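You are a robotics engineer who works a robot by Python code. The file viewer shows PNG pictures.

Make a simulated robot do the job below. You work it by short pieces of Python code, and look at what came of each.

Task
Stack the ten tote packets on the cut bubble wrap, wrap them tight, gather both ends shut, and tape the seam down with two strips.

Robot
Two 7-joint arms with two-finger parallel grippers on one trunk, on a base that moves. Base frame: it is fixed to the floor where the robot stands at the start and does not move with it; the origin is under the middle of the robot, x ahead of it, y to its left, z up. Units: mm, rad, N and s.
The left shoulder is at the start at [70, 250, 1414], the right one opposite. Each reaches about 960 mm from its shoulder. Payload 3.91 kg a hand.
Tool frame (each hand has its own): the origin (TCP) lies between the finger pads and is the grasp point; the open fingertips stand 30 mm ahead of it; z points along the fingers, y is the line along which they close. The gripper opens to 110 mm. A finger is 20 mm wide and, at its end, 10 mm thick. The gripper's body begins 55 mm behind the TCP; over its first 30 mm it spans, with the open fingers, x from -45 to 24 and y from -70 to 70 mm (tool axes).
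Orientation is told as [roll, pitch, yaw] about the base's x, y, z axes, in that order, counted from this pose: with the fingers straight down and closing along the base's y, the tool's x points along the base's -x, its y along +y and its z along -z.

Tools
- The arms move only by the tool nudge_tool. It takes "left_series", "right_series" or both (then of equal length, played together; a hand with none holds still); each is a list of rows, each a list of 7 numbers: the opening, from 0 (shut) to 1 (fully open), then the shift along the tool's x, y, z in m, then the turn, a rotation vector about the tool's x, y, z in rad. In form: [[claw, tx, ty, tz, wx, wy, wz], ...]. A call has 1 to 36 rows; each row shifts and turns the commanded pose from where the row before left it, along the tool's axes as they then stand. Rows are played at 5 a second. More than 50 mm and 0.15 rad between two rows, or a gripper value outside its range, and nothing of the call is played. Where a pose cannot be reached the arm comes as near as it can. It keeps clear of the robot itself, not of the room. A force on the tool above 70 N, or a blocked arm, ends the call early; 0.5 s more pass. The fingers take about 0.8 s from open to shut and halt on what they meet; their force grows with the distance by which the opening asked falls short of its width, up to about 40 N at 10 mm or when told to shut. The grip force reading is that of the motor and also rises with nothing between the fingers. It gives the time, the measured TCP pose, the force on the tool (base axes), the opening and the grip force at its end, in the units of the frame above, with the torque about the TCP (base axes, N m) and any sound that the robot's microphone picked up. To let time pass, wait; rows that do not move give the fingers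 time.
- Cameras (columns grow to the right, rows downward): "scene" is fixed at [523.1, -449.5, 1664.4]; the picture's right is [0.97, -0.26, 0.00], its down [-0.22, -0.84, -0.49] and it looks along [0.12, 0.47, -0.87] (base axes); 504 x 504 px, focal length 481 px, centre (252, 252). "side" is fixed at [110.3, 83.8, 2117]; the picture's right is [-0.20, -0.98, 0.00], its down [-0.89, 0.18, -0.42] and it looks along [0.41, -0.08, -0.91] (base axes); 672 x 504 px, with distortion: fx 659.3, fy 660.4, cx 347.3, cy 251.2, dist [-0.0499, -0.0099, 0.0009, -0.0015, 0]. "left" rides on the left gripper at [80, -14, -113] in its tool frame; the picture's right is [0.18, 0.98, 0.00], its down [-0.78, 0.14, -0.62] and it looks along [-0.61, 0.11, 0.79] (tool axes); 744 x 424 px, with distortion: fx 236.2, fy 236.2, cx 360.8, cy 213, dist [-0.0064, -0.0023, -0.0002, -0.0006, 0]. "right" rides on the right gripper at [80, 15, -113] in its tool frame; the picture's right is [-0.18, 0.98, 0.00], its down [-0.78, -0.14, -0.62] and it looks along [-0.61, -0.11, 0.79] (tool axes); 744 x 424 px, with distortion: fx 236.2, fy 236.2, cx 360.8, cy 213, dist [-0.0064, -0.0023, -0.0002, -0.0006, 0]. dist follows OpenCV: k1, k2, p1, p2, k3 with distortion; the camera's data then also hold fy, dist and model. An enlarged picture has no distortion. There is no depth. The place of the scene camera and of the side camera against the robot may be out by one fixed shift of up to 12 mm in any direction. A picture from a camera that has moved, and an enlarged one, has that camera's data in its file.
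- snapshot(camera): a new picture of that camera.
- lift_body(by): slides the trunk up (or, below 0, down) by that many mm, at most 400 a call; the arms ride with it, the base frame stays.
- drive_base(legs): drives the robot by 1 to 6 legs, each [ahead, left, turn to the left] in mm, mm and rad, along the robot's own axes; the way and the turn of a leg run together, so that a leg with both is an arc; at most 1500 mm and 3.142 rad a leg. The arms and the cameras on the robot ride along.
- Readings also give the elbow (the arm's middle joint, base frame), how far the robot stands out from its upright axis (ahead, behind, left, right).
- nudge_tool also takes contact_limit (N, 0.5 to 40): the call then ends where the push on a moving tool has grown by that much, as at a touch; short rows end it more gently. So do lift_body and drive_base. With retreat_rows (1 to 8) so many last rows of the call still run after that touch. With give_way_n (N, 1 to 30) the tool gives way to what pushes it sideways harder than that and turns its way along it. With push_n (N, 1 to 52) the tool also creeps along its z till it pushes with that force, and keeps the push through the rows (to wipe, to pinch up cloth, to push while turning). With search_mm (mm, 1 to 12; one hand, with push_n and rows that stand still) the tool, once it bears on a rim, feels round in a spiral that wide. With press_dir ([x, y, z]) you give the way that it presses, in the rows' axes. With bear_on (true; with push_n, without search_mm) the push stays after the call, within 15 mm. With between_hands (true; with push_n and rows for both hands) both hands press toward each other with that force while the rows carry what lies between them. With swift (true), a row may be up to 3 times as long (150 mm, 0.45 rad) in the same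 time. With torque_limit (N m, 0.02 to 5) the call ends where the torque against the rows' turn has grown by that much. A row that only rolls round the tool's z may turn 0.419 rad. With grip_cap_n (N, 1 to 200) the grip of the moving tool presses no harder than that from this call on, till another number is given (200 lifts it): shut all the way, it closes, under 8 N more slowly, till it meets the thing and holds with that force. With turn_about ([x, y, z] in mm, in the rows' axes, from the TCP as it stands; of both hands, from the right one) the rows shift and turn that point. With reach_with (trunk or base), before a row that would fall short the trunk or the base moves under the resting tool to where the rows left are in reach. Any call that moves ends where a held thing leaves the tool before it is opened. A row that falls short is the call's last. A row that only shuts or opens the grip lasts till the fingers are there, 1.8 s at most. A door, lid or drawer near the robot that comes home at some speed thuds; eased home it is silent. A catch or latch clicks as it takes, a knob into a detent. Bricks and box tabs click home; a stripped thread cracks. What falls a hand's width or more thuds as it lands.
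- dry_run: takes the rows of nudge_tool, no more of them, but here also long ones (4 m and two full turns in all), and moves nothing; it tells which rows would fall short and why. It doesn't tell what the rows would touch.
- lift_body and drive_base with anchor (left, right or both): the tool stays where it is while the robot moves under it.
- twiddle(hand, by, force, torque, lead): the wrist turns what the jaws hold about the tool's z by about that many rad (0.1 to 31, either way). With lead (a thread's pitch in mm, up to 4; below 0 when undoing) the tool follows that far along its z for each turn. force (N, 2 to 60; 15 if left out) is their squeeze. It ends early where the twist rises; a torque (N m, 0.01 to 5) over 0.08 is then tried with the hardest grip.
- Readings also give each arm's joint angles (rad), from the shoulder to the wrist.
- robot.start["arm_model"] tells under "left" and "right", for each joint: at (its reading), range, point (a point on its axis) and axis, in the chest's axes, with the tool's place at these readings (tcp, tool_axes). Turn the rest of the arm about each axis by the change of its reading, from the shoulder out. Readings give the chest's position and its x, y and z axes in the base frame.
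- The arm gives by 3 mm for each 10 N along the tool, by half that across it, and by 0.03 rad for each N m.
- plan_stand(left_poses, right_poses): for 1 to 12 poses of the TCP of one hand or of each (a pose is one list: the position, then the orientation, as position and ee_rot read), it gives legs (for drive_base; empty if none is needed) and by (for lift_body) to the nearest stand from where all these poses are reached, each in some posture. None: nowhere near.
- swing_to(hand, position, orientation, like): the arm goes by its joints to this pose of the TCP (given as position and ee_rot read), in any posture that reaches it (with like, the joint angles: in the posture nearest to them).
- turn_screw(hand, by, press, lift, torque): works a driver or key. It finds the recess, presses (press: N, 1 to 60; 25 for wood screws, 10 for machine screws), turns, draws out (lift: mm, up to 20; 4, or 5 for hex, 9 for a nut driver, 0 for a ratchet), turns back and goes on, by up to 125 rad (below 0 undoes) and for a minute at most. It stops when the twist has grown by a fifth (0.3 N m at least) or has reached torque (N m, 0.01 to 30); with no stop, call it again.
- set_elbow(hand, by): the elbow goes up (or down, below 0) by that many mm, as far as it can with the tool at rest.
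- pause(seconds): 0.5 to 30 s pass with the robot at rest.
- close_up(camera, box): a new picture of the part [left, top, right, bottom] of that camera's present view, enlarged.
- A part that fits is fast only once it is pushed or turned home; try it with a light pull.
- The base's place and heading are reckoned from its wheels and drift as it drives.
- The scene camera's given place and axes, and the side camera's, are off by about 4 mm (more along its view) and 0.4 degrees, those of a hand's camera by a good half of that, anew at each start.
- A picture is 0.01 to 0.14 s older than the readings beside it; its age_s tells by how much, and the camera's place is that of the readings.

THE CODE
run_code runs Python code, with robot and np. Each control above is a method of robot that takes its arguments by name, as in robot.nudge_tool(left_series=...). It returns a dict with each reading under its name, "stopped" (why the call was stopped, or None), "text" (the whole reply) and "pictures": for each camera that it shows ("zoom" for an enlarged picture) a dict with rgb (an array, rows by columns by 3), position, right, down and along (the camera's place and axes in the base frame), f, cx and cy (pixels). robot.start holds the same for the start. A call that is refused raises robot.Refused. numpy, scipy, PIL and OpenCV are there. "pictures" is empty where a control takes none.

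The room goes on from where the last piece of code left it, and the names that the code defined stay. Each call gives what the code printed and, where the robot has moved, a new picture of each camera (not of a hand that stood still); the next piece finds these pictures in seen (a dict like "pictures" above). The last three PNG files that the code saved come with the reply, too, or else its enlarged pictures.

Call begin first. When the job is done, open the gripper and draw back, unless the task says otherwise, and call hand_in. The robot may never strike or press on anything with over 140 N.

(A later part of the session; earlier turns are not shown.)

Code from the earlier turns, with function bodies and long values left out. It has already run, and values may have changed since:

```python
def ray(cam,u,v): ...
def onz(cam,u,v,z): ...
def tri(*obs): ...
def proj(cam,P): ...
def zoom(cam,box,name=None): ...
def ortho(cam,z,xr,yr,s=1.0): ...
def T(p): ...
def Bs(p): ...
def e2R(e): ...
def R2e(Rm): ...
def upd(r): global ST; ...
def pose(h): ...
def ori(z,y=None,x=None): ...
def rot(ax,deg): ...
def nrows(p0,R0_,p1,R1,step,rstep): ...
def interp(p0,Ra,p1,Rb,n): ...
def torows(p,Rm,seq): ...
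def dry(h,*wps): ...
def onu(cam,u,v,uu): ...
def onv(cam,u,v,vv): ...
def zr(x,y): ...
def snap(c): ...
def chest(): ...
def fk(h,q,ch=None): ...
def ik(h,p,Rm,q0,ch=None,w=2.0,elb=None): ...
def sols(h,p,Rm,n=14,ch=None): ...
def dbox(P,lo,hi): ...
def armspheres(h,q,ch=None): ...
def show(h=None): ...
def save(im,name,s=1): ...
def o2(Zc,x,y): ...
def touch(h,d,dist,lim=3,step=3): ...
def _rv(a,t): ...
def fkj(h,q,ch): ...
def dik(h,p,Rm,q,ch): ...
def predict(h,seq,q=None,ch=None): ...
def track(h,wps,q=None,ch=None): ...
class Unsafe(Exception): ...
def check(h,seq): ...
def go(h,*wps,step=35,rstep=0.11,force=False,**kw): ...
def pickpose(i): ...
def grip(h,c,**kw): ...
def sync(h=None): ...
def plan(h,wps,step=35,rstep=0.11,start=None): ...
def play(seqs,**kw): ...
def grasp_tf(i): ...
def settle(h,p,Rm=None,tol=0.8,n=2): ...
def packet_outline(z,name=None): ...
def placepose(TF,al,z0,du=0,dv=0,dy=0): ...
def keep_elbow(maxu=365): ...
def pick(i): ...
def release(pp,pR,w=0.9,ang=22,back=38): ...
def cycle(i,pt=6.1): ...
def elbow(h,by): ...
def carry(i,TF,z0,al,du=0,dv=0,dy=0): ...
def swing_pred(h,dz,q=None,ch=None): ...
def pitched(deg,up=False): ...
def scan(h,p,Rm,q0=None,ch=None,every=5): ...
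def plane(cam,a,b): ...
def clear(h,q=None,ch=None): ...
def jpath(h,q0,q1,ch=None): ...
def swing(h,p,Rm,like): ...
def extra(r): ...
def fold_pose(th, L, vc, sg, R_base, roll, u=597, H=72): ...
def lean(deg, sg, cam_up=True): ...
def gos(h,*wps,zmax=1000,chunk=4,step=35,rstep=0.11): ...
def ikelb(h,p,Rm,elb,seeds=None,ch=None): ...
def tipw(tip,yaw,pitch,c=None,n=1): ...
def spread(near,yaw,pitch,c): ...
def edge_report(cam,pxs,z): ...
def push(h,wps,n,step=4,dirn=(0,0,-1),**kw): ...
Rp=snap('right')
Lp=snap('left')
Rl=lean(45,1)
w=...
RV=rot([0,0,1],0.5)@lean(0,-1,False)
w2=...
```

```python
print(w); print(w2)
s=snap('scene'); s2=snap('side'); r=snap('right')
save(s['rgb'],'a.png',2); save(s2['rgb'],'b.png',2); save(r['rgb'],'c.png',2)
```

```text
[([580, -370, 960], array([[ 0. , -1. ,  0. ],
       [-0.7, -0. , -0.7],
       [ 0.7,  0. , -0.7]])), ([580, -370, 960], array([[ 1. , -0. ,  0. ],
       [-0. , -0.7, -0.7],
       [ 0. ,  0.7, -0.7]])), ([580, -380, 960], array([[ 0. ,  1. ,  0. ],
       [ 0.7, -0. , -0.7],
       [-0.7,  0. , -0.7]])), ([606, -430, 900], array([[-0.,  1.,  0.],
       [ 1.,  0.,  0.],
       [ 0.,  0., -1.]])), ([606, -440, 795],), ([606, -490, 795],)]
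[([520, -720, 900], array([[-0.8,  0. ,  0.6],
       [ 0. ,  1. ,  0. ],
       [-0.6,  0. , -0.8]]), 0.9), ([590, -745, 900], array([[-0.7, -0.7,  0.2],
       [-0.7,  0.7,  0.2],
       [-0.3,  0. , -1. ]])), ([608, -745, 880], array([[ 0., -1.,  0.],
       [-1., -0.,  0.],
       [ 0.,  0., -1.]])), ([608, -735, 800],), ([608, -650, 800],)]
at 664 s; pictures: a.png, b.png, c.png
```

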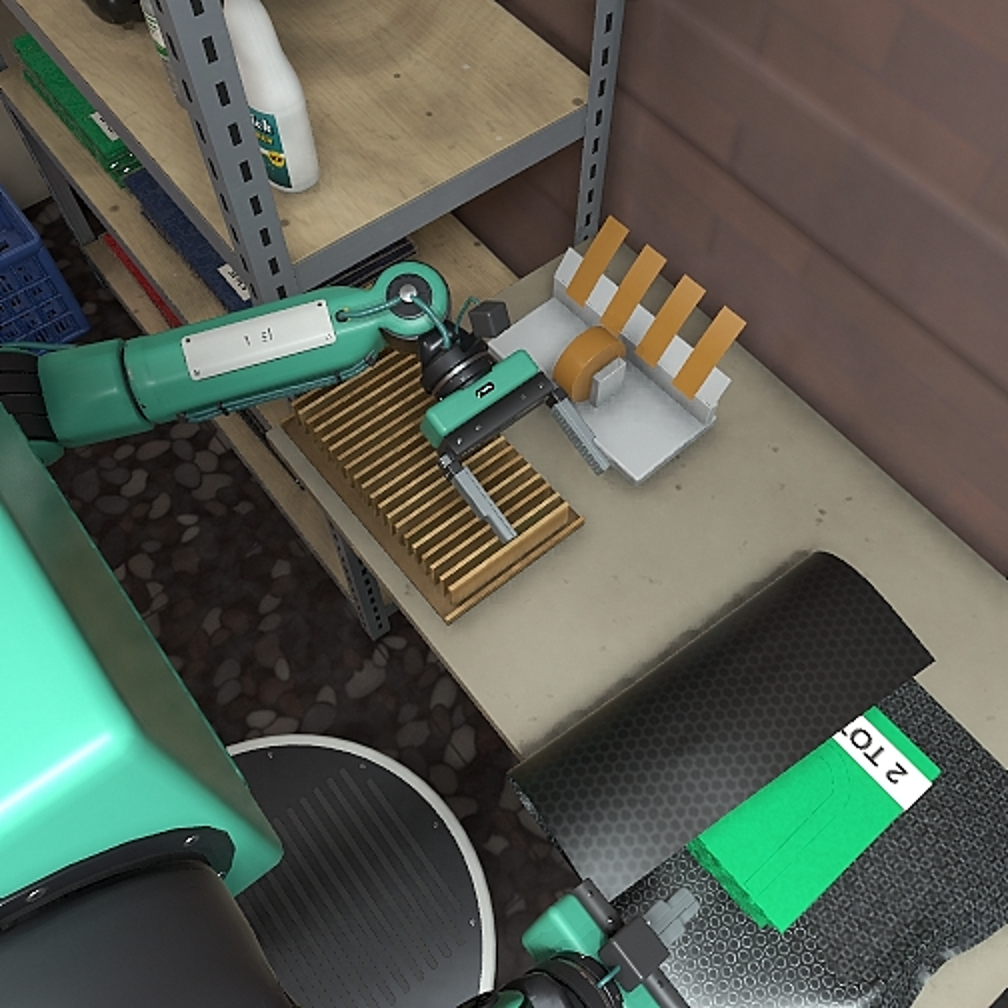

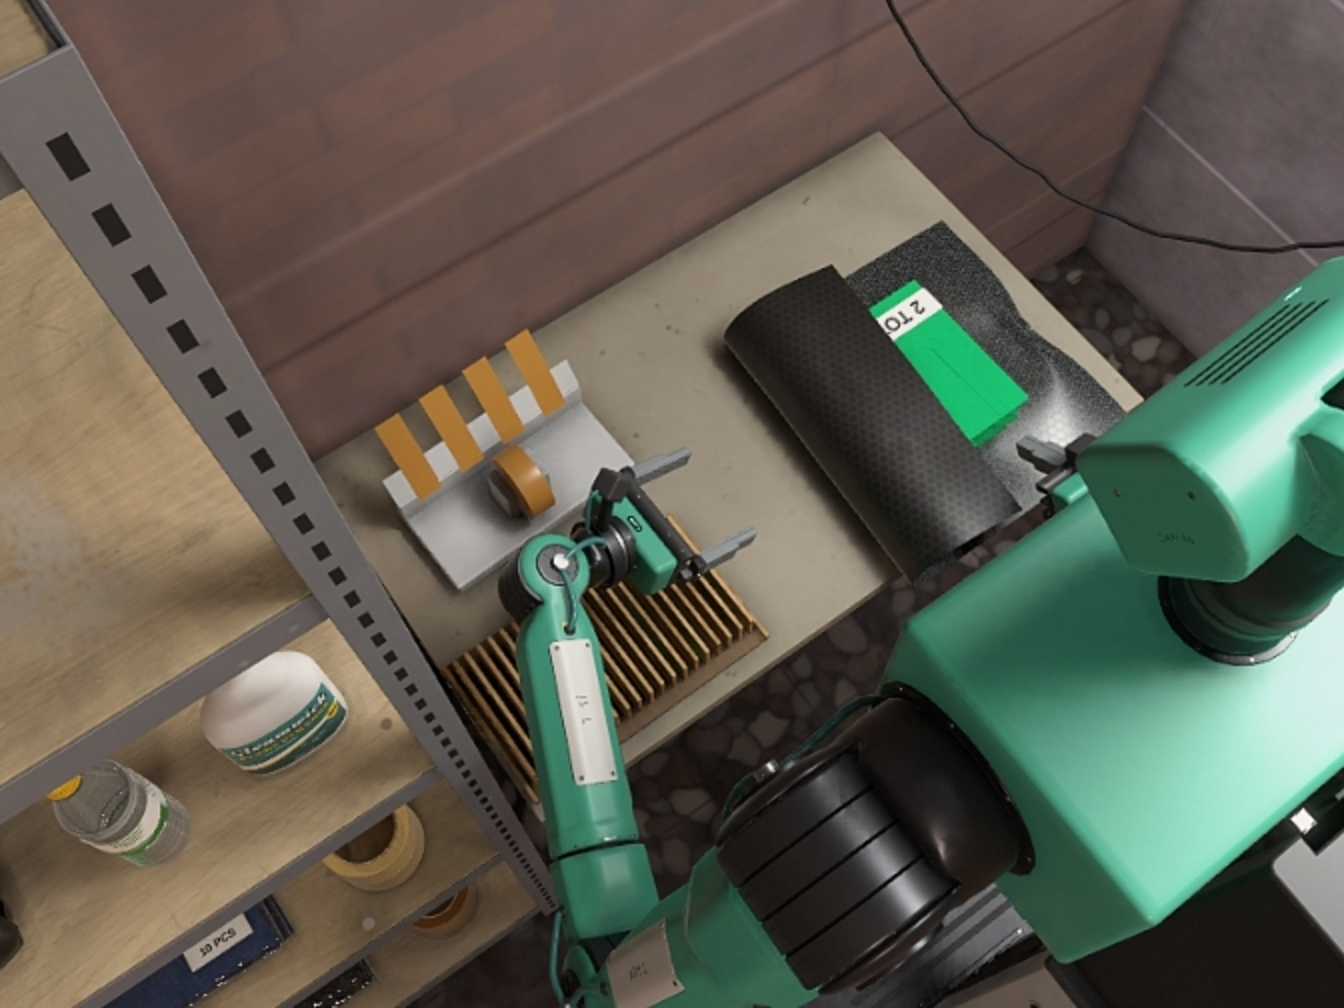

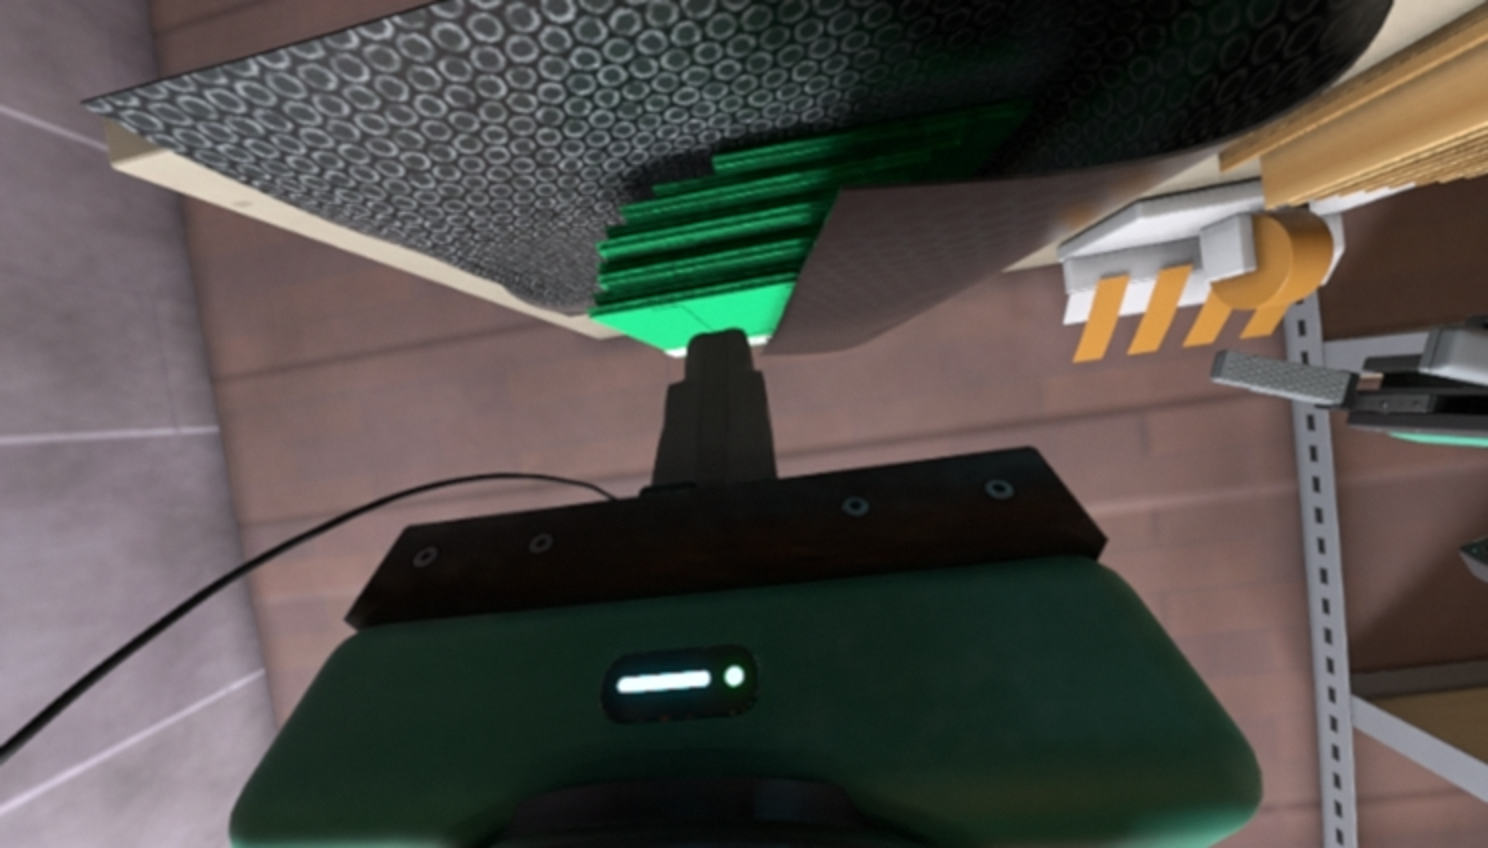

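```python
q=track('left',w[:4])
go('left',w[0]); show('left')
gos('left',w[1],w[2],zmax=1040); show('left')
```

```text
[ 580. -370.  960.] err 0.0 [0.29, 0.32, -0.63, 1.93, -2.12, 1.39, -0.76] elb [318.5  -3.2 972.5] wr [ 580.  -235.7 1094.4] {'shelf': 52}
   [ 580. -370.  960.] err 0.2 [0.15, 0.06, -0.37, 1.93, -2.31, 1.64, 0.62] elb [ 269.6 -102.3  941.7] wr [ 580.  -235.6 1094.2] {'shelf': 77}
   [ 580. -380.  960.] err 0.3 [0.06, -0.32, -0.09, 1.93, -2.65, 1.89, 1.86] elb [ 235.4 -248.6  957.6] wr [ 579.8 -245.7 1094.3] {}
   [ 606. -430.  900.] err 0.0 [0.47, -0.04, -0.85, 1.58, -2.8, 1.91, 2.5] elb [ 384.6 -152.1  984.5] wr [ 605.9 -430.  1090. ] {}
left p [ 580.7 -370.4  958.7] z [0.0, -0.71, -0.71] y [-1.0, -0.0, 0.0] w 99.3 g 0.1 F [-0.3  0.7  0.2] elb [314.9  -4.7 970.9] q [0.28, 0.31, -0.62, 1.94, -2.14, 1.39, -0.76] {'shelf': 78}
left p [ 579.4 -379.6  961.3] z [-0.0, -0.71, -0.71] y [1.0, -0.0, 0.0] w 99.3 g 0.0 F [0.8 0.7 0.6] elb [ 260.8 -128.7  940.4] q [0.12, -0.01, -0.34, 1.93, -2.37, 1.68, 2.15] {}
at 675 s; pictures: scene, left, side
```

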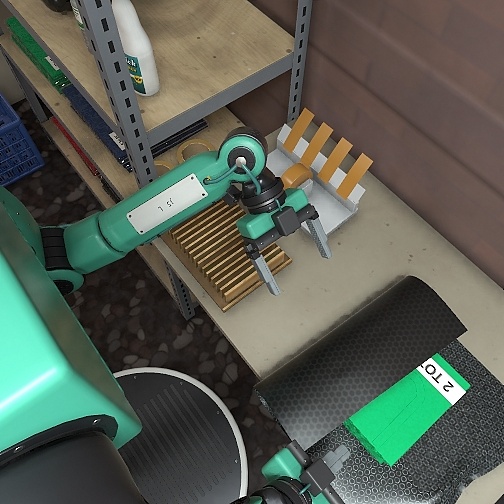

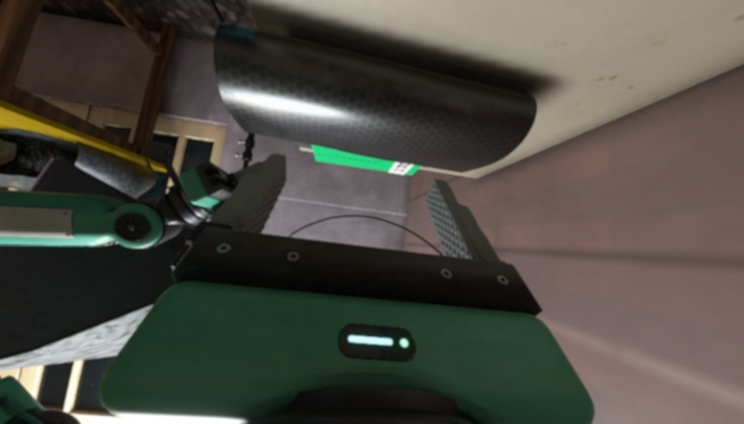

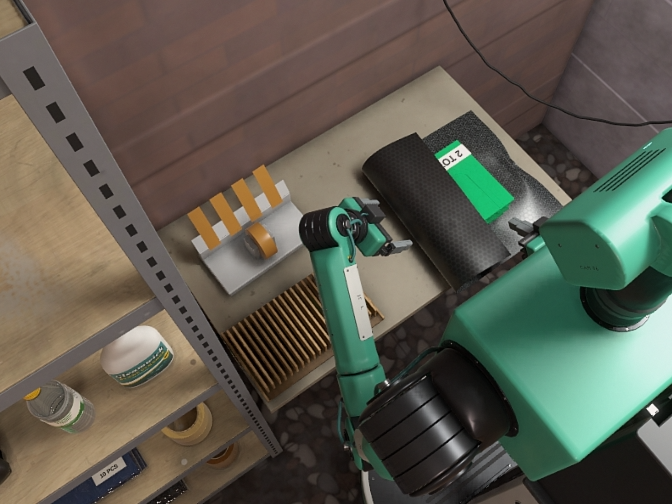

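```python
LV=lean(0,1,False)
q=track('left',w[3:])
gos('left',w[3],zmax=1040); show('left')
go('left',([606,-440,800],),step=25); show('left')
```

```text
[ 606. -430.  900.] err 0.0 [0.47, -0.05, -0.84, 1.57, -2.81, 1.91, 2.49] elb [ 383.5 -152.5  985.8] wr [ 605.9 -430.  1090. ] {}
   [ 606. -440.  795.] err 0.0 [0.43, -0.05, -0.91, 1.33, -2.83, 1.64, 2.48] elb [ 369.9 -154.3  978.9] wr [ 605.9 -440.   985. ] {'table': 83}
   [ 606. -490.  795.] err 0.0 [0.48, -0.15, -0.96, 1.2, -2.83, 1.6, 2.53] elb [ 384.  -193.3  992.5] wr [ 605.9 -490.   985. ] {'table': 83}
left p [ 605.7 -430.7  899.3] z [0.0, 0.0, -1.0] y [1.0, 0.01, 0.0] w 99.3 g 0.0 F [0.  0.  0.7] elb [ 437.6 -103.  1019.4] q [0.63, 0.08, -1.08, 1.59, -2.55, 1.81, 2.71] {'shelf': 64}
left p [ 604.6 -440.   798.6] z [0.0, 0.0, -1.0] y [1.0, 0.01, 0.0] w 99.3 g 0.1 F [0.2 0.1 0.3] elb [ 420.  -119.5 1002.3] q [0.57, 0.04, -1.14, 1.36, -2.61, 1.58, 2.65] {'shelf': 87, 'table': 88}
at 679 s; pictures: scene, left, side
```

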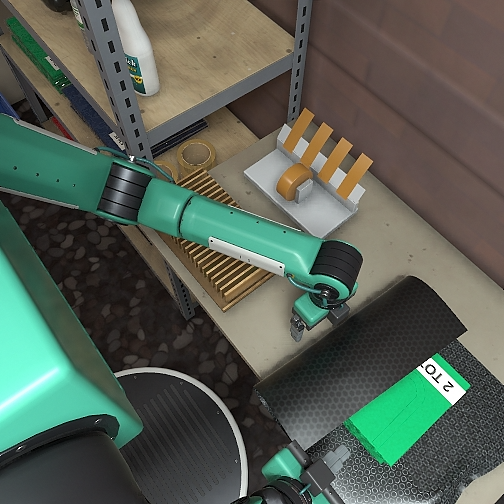

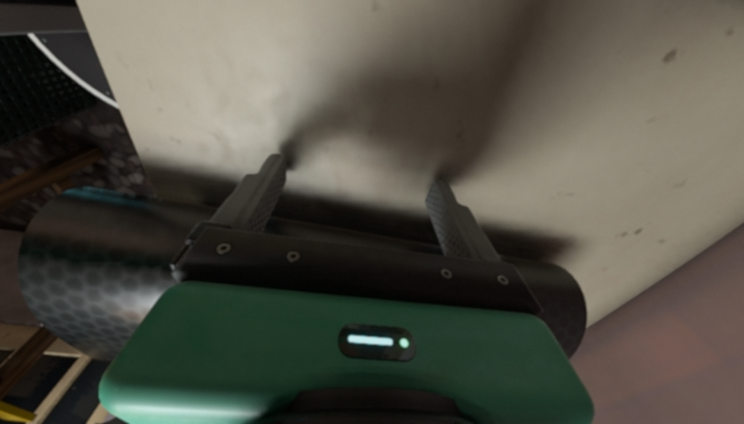

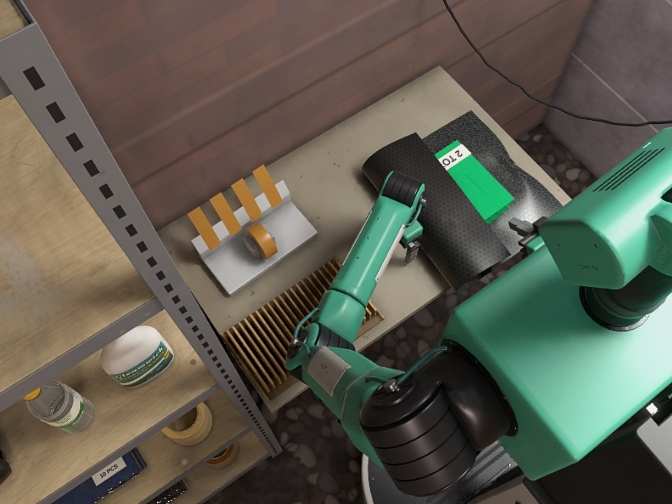

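```python
go('left',([606,-475,797],),step=8); show('left')
r=snap('right'); save(r['rgb'],'c.png',2)
go('left',([606,-488,797],),step=5); show('left')
r=snap('right'); save(r['rgb'],'d.png',2)
```

```text
left p [ 606.2 -475.2  796.3] z [0.0, 0.0, -1.0] y [1.0, 0.01, 0.0] w 99.3 g 0.1 F [0.5 0.1 1.2] elb [ 423.3 -152.2 1008.5] q [0.59, -0.04, -1.15, 1.26, -2.63, 1.56, 2.66] {'shelf': 114, 'table': 87}
left p [ 607.3 -487.5  797.8] z [0.0, 0.0, -1.0] y [1.0, 0.01, 0.0] w 99.3 g 0.2 F [-0.6  0.8  0. ] elb [ 423.8 -164.1 1011.2] q [0.6, -0.07, -1.16, 1.23, -2.63, 1.56, 2.66] {'table': 89}
at 683 s; pictures: scene, left, side, c.png, d.png
```

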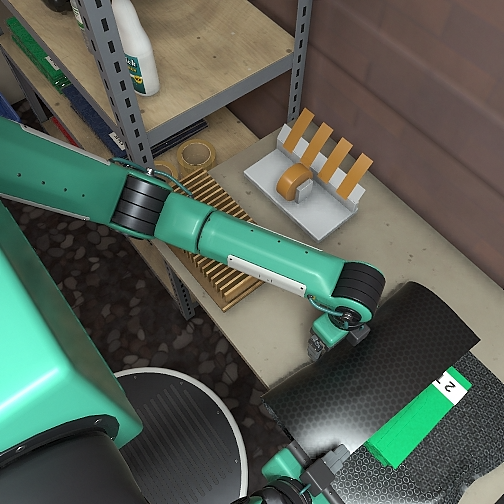

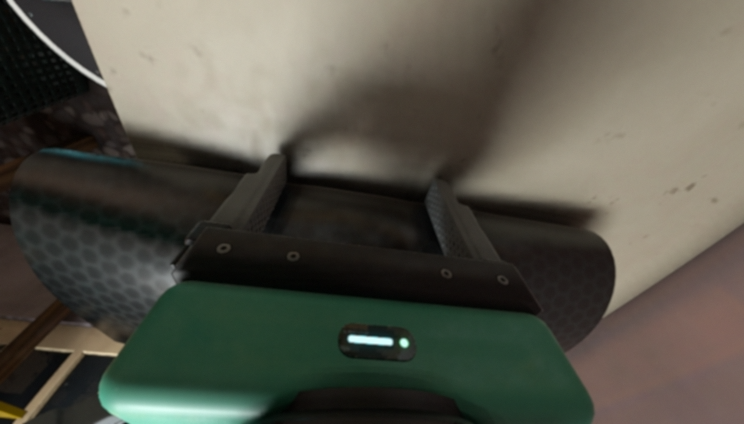

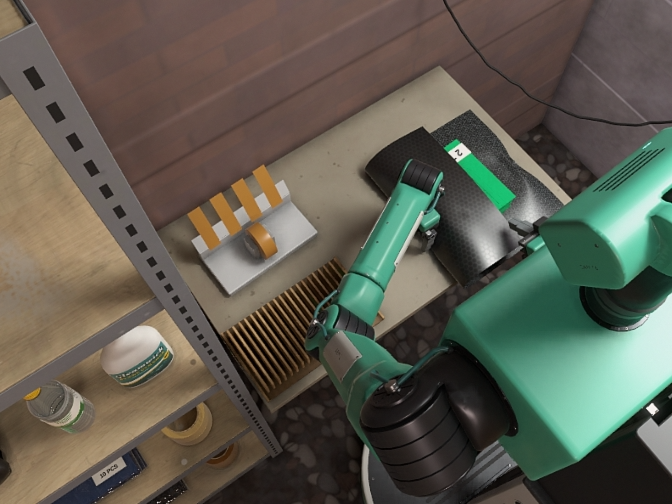

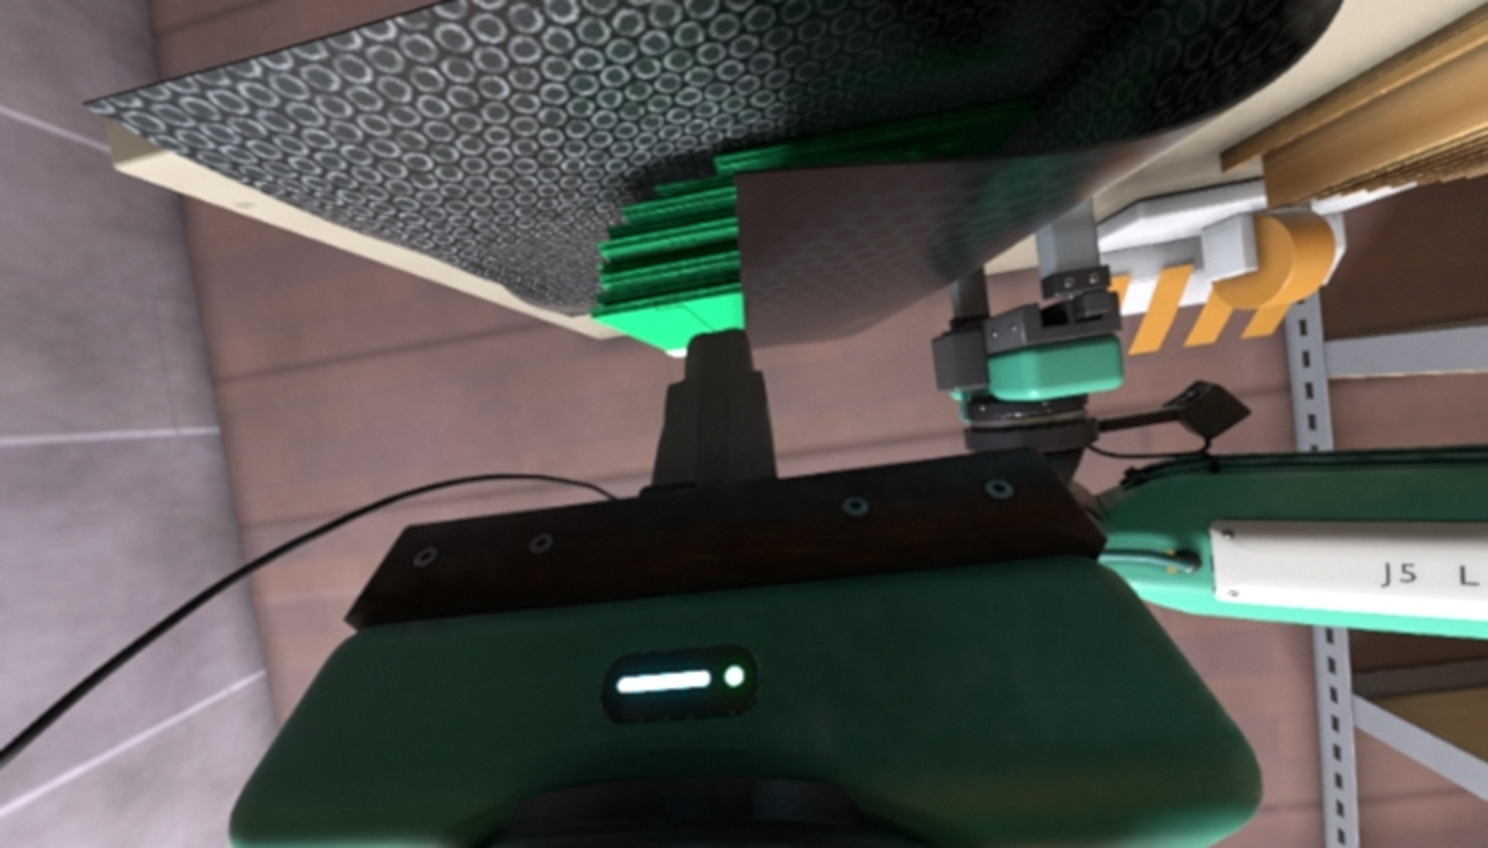

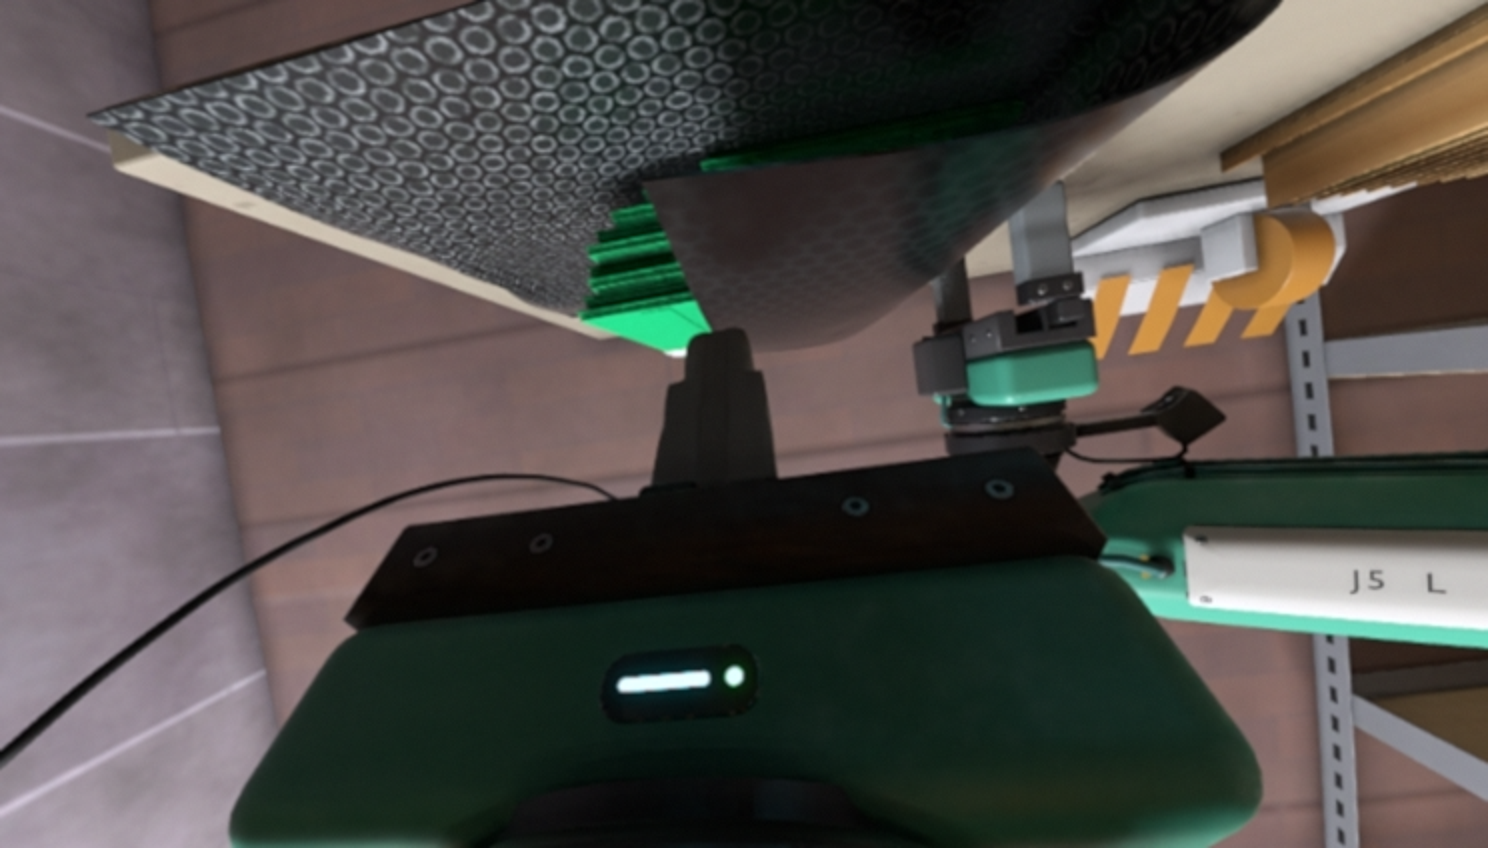

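```python
q=track('right',w2[:3])
go('right',([430,-700,900],None,0.0))
gos('right',*w2[:3],zmax=990); show('right')
r=snap('right'); save(r['rgb'],'c.png',2)
s=snap('scene'); save(s['rgb'],'a.png',2)
```

```text
[ 520. -720.  900.] err 0.0 [-0.39, 0.08, 0.27, 2.25, 0.28, -1.28, -0.17] elb [  58.9 -656.2  959.4] wr [ 411.  -720.1 1055.7] {}
   [ 590. -745.  900.] err 0.0 [-0.03, 0.5, 0.06, 1.93, 0.69, -1.68, -0.63] elb [ 199.5 -813.4  985.3] wr [ 555.3 -779.8 1083.5] {'cable': 74, 'lamp': 119}
   [ 608. -745.  880.] err 0.0 [0.16, 0.68, -0.29, 1.8, 0.7, -1.73, -1.21] elb [ 260.3 -865.7 1027.5] wr [ 608. -745. 1070.] {'lamp': 53, 'cable': 74}
right p [ 608.1 -743.5  880. ] z [0.0, 0.0, -1.0] y [-1.0, -0.0, -0.0] w 99.1 g 0.1 F [-0.3 -0.3  0. ] elb [ 250.4 -816.6  993.6] q [0.11, 0.52, -0.12, 1.82, 0.55, -1.83, -1.34] {'lamp': 112, 'cable': 78}
at 693 s; pictures: scene, right, side, c.png, a.png
```

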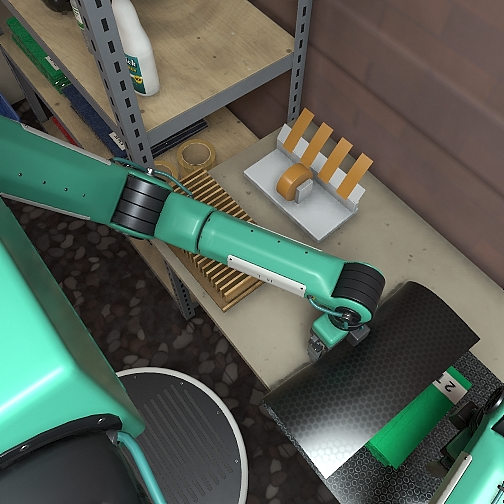

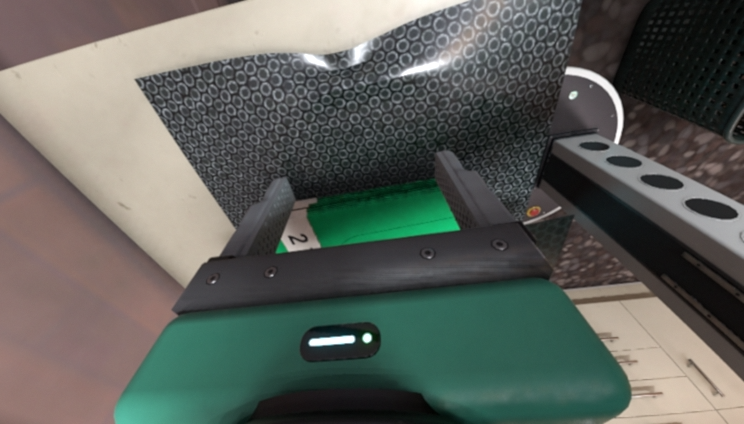

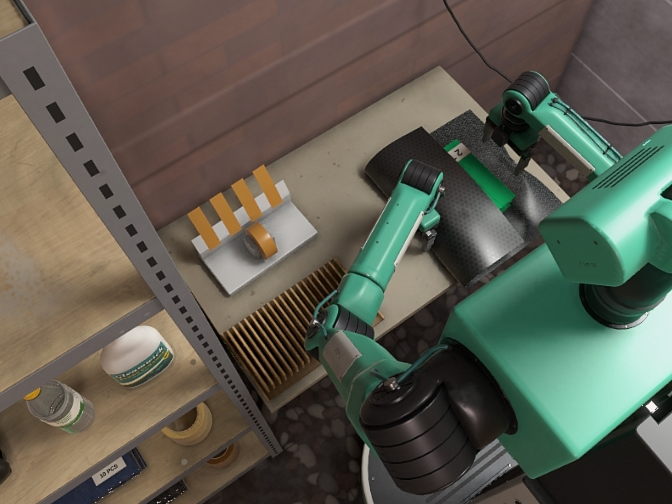

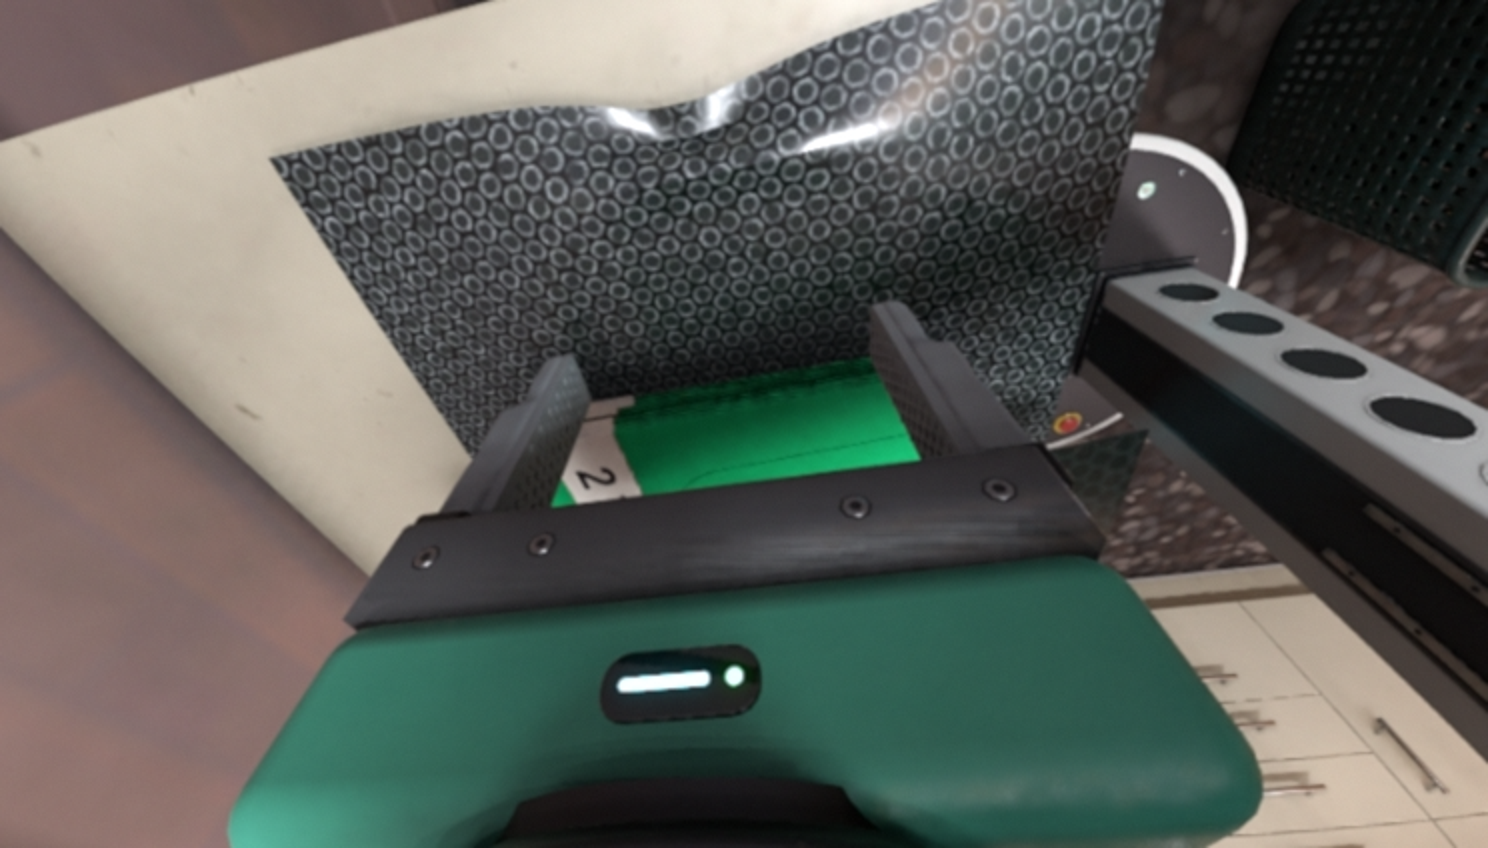

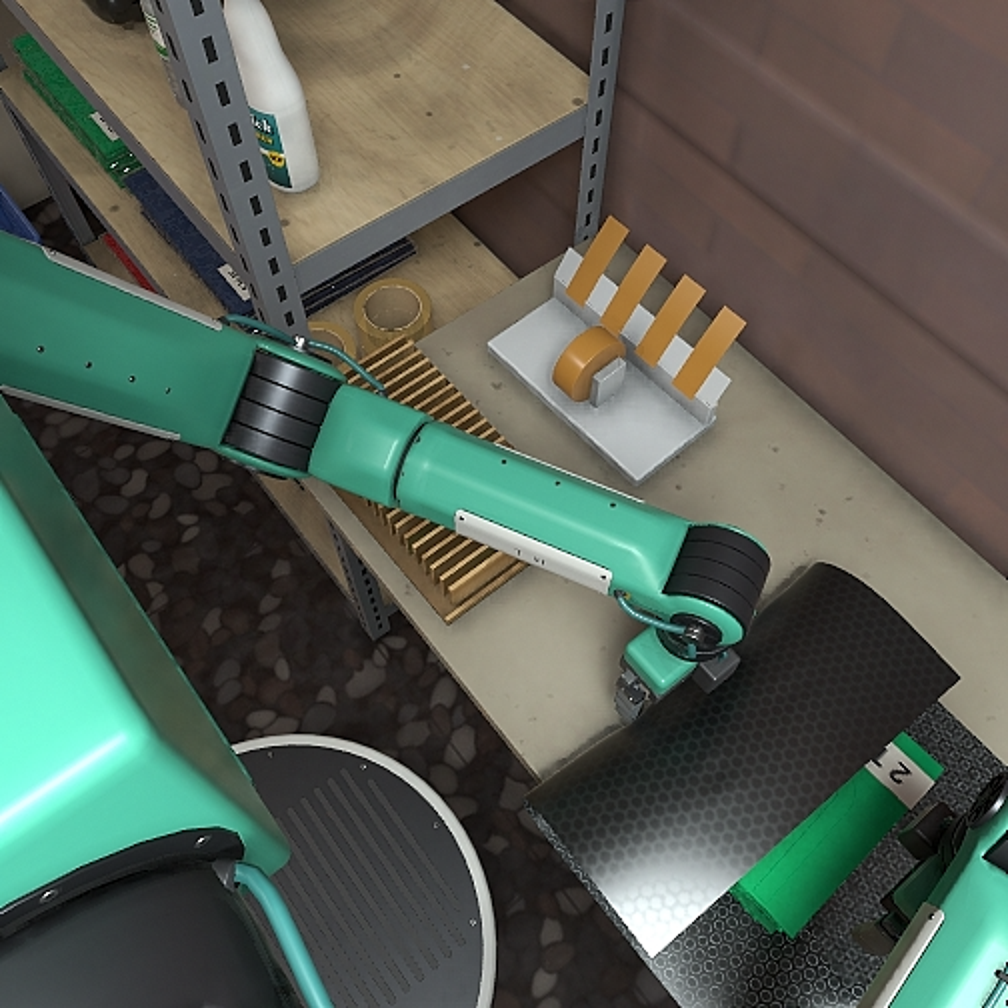

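```python
for nm,(x,y) in {'topFR':(944,771),'topNR':(791,937),'flapF':(960,679),'flapN':(653,957)}.items():
    print(nm,T(onz(s,*[(x-0.5)/2,(y-0.5)/2],833)))
print(T(onz(r,(615-.5)/2,(423-.5)/2,833)),T(onz(r,(878-.5)/2,(374-.5)/2,833)))
print(T(onz(r,(270-.5)/2,(157-.5)/2,763)))
q=track('right',[([608,-737,798],),([608,-650,798],)])
```

```text
topFR [ 712.6 -704.4  833. ]
topNR [ 514.1 -711.2  833. ]
flapF [ 789.6 -661.3  833. ]
flapN [ 419.5 -652.9  833. ]
[ 659.1 -711.6  833. ] [ 549.6 -717.2  833. ]
[ 789.7 -825.9  763. ]
   [ 608. -737.  798.] err 0.0 [0.08, 0.47, -0.18, 1.64, 0.48, -1.63, -1.39] elb [ 241.6 -798.4  981.1] wr [ 607.1 -737.8  988. ] {'lamp': 119, 'cable': 40, 'table': 86}
   [ 608. -650.  798.] err 0.0 [0.11, 0.36, -0.28, 1.69, 0.38, -1.68, -1.27] elb [ 252.3 -755.   964. ] wr [ 607.1 -650.8  988. ] {'cable': 67, 'table': 86}
at 693 s; pictures: none, as the robot has not moved
```

```python
go('right',([610,-744,798],),step=15,contact_limit=5); show('right')
go('right',([610,-690,798],),step=5,contact_limit=8); show('right'); show('left')
s=snap('scene'); save(s['rgb'][250:,220:],'a.png',4)
l=snap('left'); save(l['rgb'],'b.png',2)
```

```text
right p [ 608.8 -743.   798.9] z [0.0, 0.0, -1.0] y [-1.0, -0.0, -0.0] w 99.1 g 0.2 F [-0.8 -0.5  0.5] elb [ 241.5 -801.4  982.2] q [0.08, 0.49, -0.17, 1.65, 0.49, -1.64, -1.39] {'cable': 34, 'table': 89}
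right p [ 611.  -692.8  798.6] z [0.0, 0.0, -1.0] y [-1.0, -0.0, -0.0] w 99.1 g 0.2 F [ 0.3 -2.9  0.3] elb [ 245.4 -773.8  968.7] q [0.1, 0.42, -0.23, 1.68, 0.43, -1.66, -1.32] {'cable': 81, 'table': 88}
left p [ 605.  -487.3  798. ] z [0.0, 0.0, -1.0] y [1.0, 0.01, 0.0] w 99.3 g 0.0 F [ 0.   2.7 -0.6] elb [ 423.2 -163.  1010.2] q [0.59, -0.07, -1.16, 1.23, -2.63, 1.56, 2.67] {'table': 86}
at 699 s; pictures: scene, right, side, a.png, b.png
```

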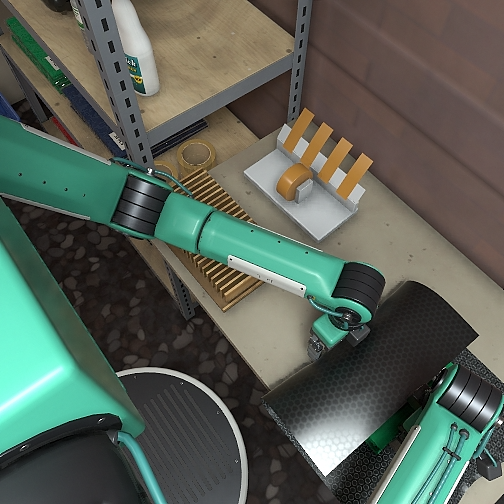

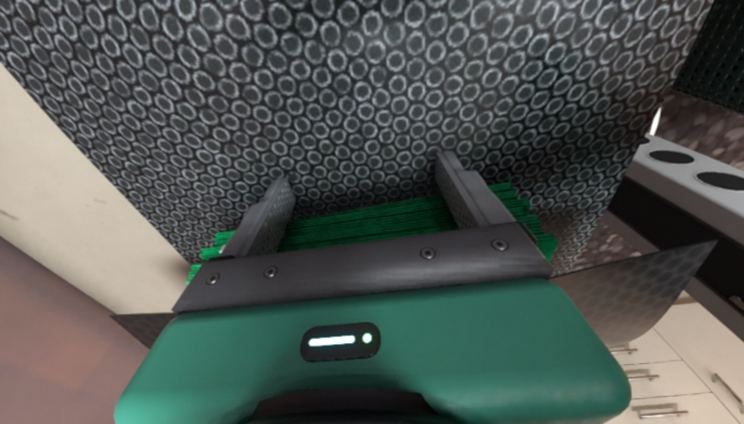

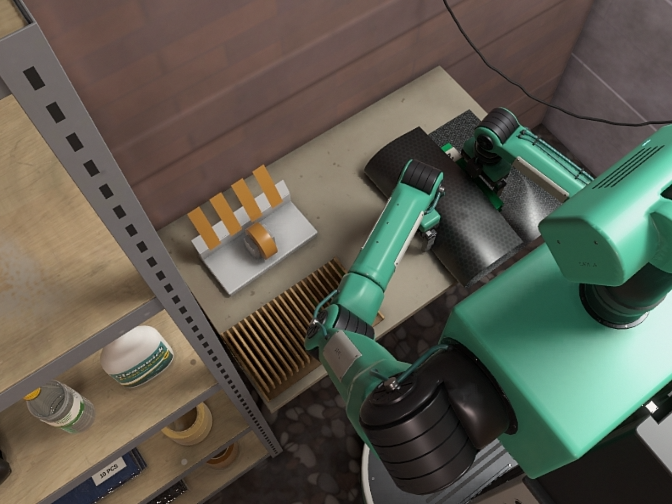

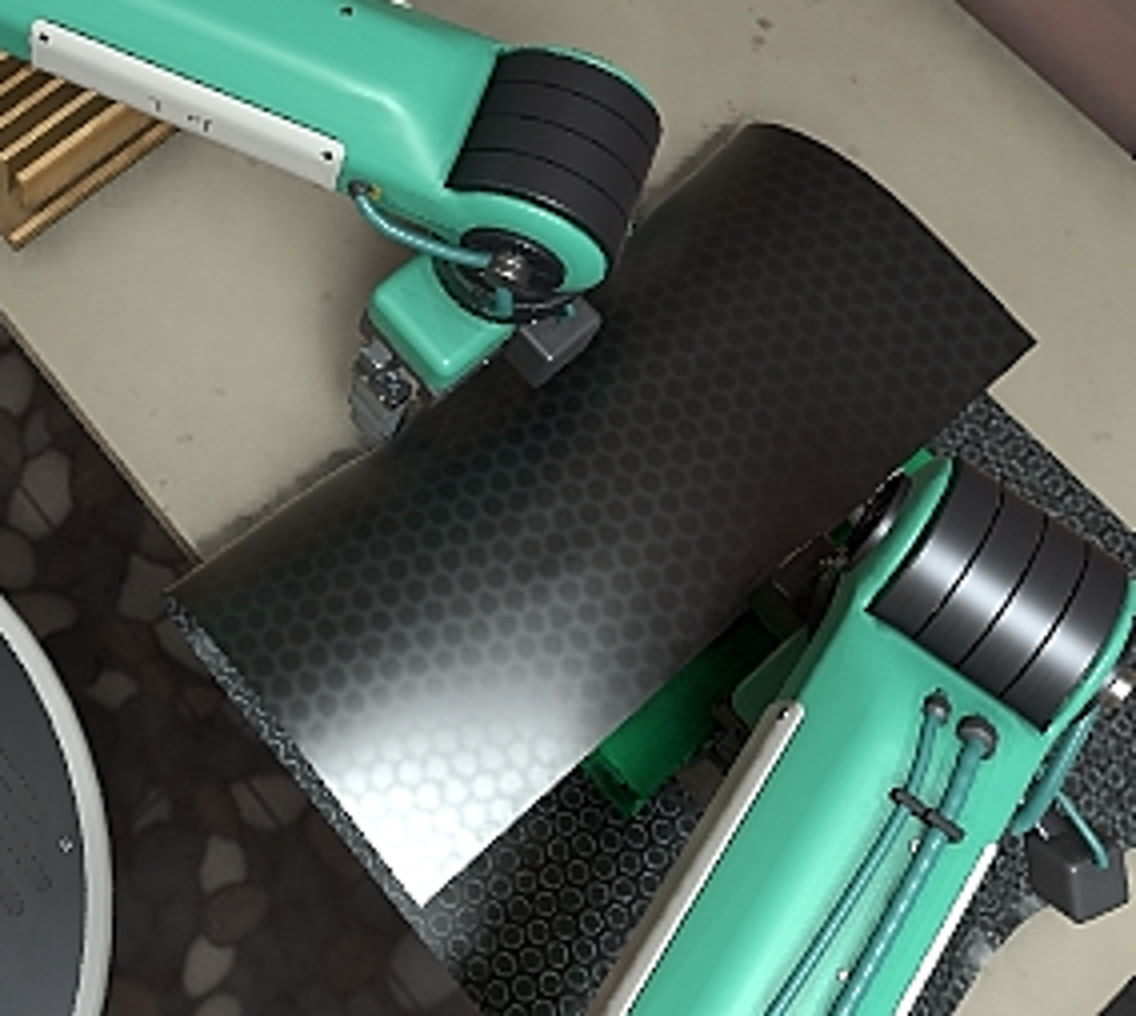

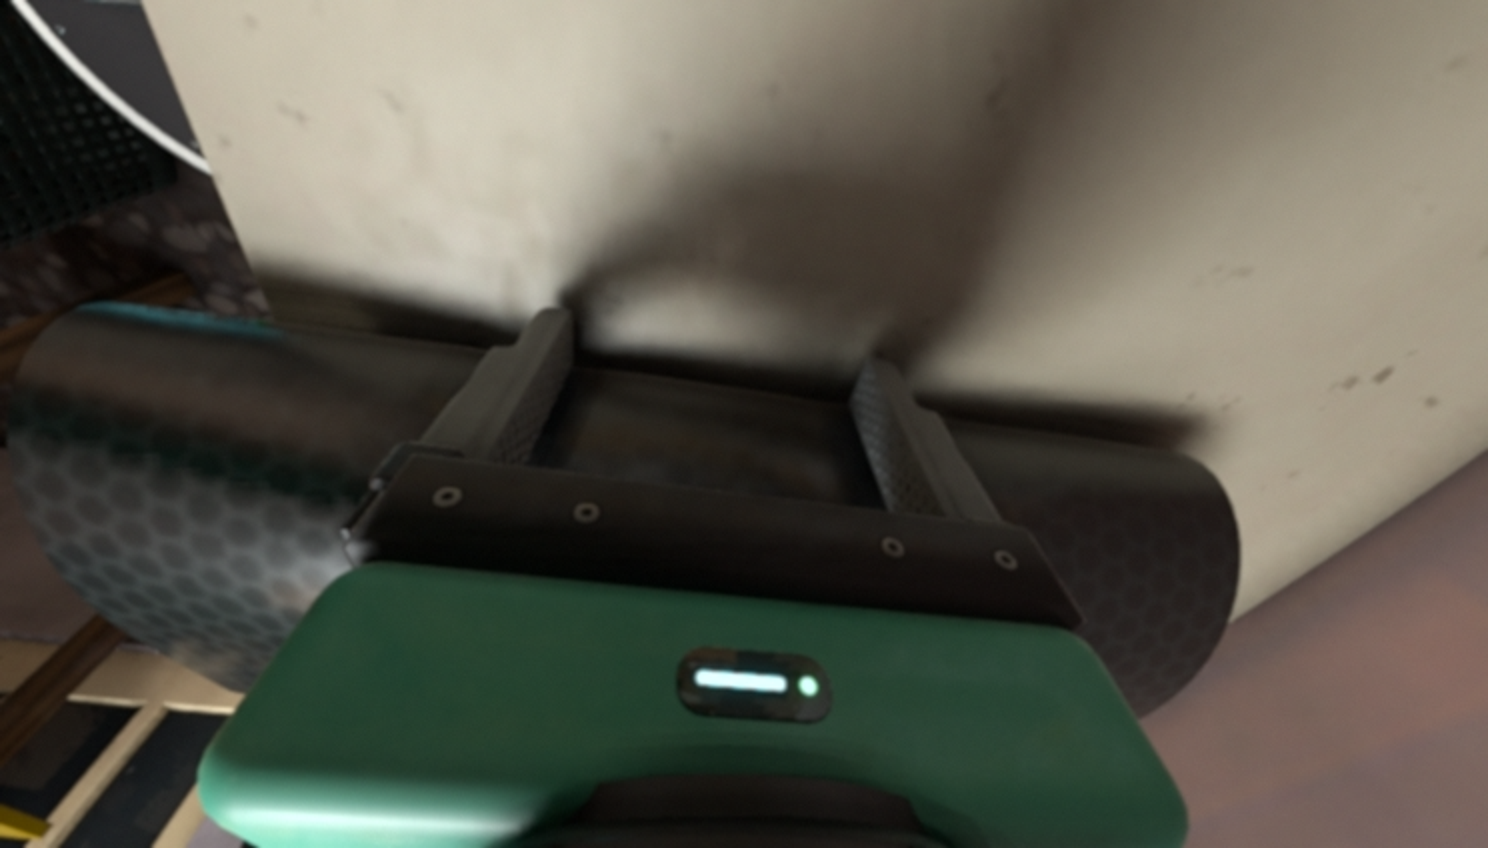

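```python
go('right',([610,-668,798],),step=4,contact_limit=8); show('right'); show('left')
r=snap('right'); save(r['rgb'],'c.png',2)
go('right',([610,-652,798],),step=3,contact_limit=6); show('right'); show('left')
s=snap('scene'); save(s['rgb'][250:,220:],'a.png',4)
r=snap('right'); save(r['rgb'],'b.png',2)
```

```text
right p [ 612.1 -667.6  796.8] z [0.0, 0.0, -1.0] y [-1.0, -0.0, -0.0] w 99.1 g 0.1 F [-0.1 -3.   2.2] elb [ 252.4 -762.   967.8] q [0.1, 0.39, -0.26, 1.68, 0.4, -1.67, -1.29] {'cable': 104, 'table': 87}
left p [ 604.9 -487.2  797.8] z [0.0, 0.0, -1.0] y [1.0, 0.01, 0.0] w 99.3 g 0.0 F [-0.1  2.8 -0.7] elb [ 423.2 -163.  1010.2] q [0.59, -0.07, -1.16, 1.23, -2.63, 1.56, 2.67] {'table': 87}
right p [ 610.  -652.5  797.5] z [0.0, -0.0, -1.0] y [-1.0, -0.0, -0.0] w 99.1 g 0.2 F [ 0.2 -5.5  1.5] elb [ 251.5 -757.5  963.8] q [0.11, 0.37, -0.28, 1.7, 0.38, -1.68, -1.27] {'cable': 119, 'table': 88}
left p [ 607.5 -486.   797.2] z [-0.0, 0.0, -1.0] y [1.0, 0.01, -0.0] w 99.3 g 0.0 F [-1.9  4.9  0.3] elb [ 423.2 -163.  1010.2] q [0.59, -0.07, -1.16, 1.23, -2.63, 1.56, 2.67] {'table': 86}
at 703 s; pictures: scene, right, side, c.png, a.png, b.png
```

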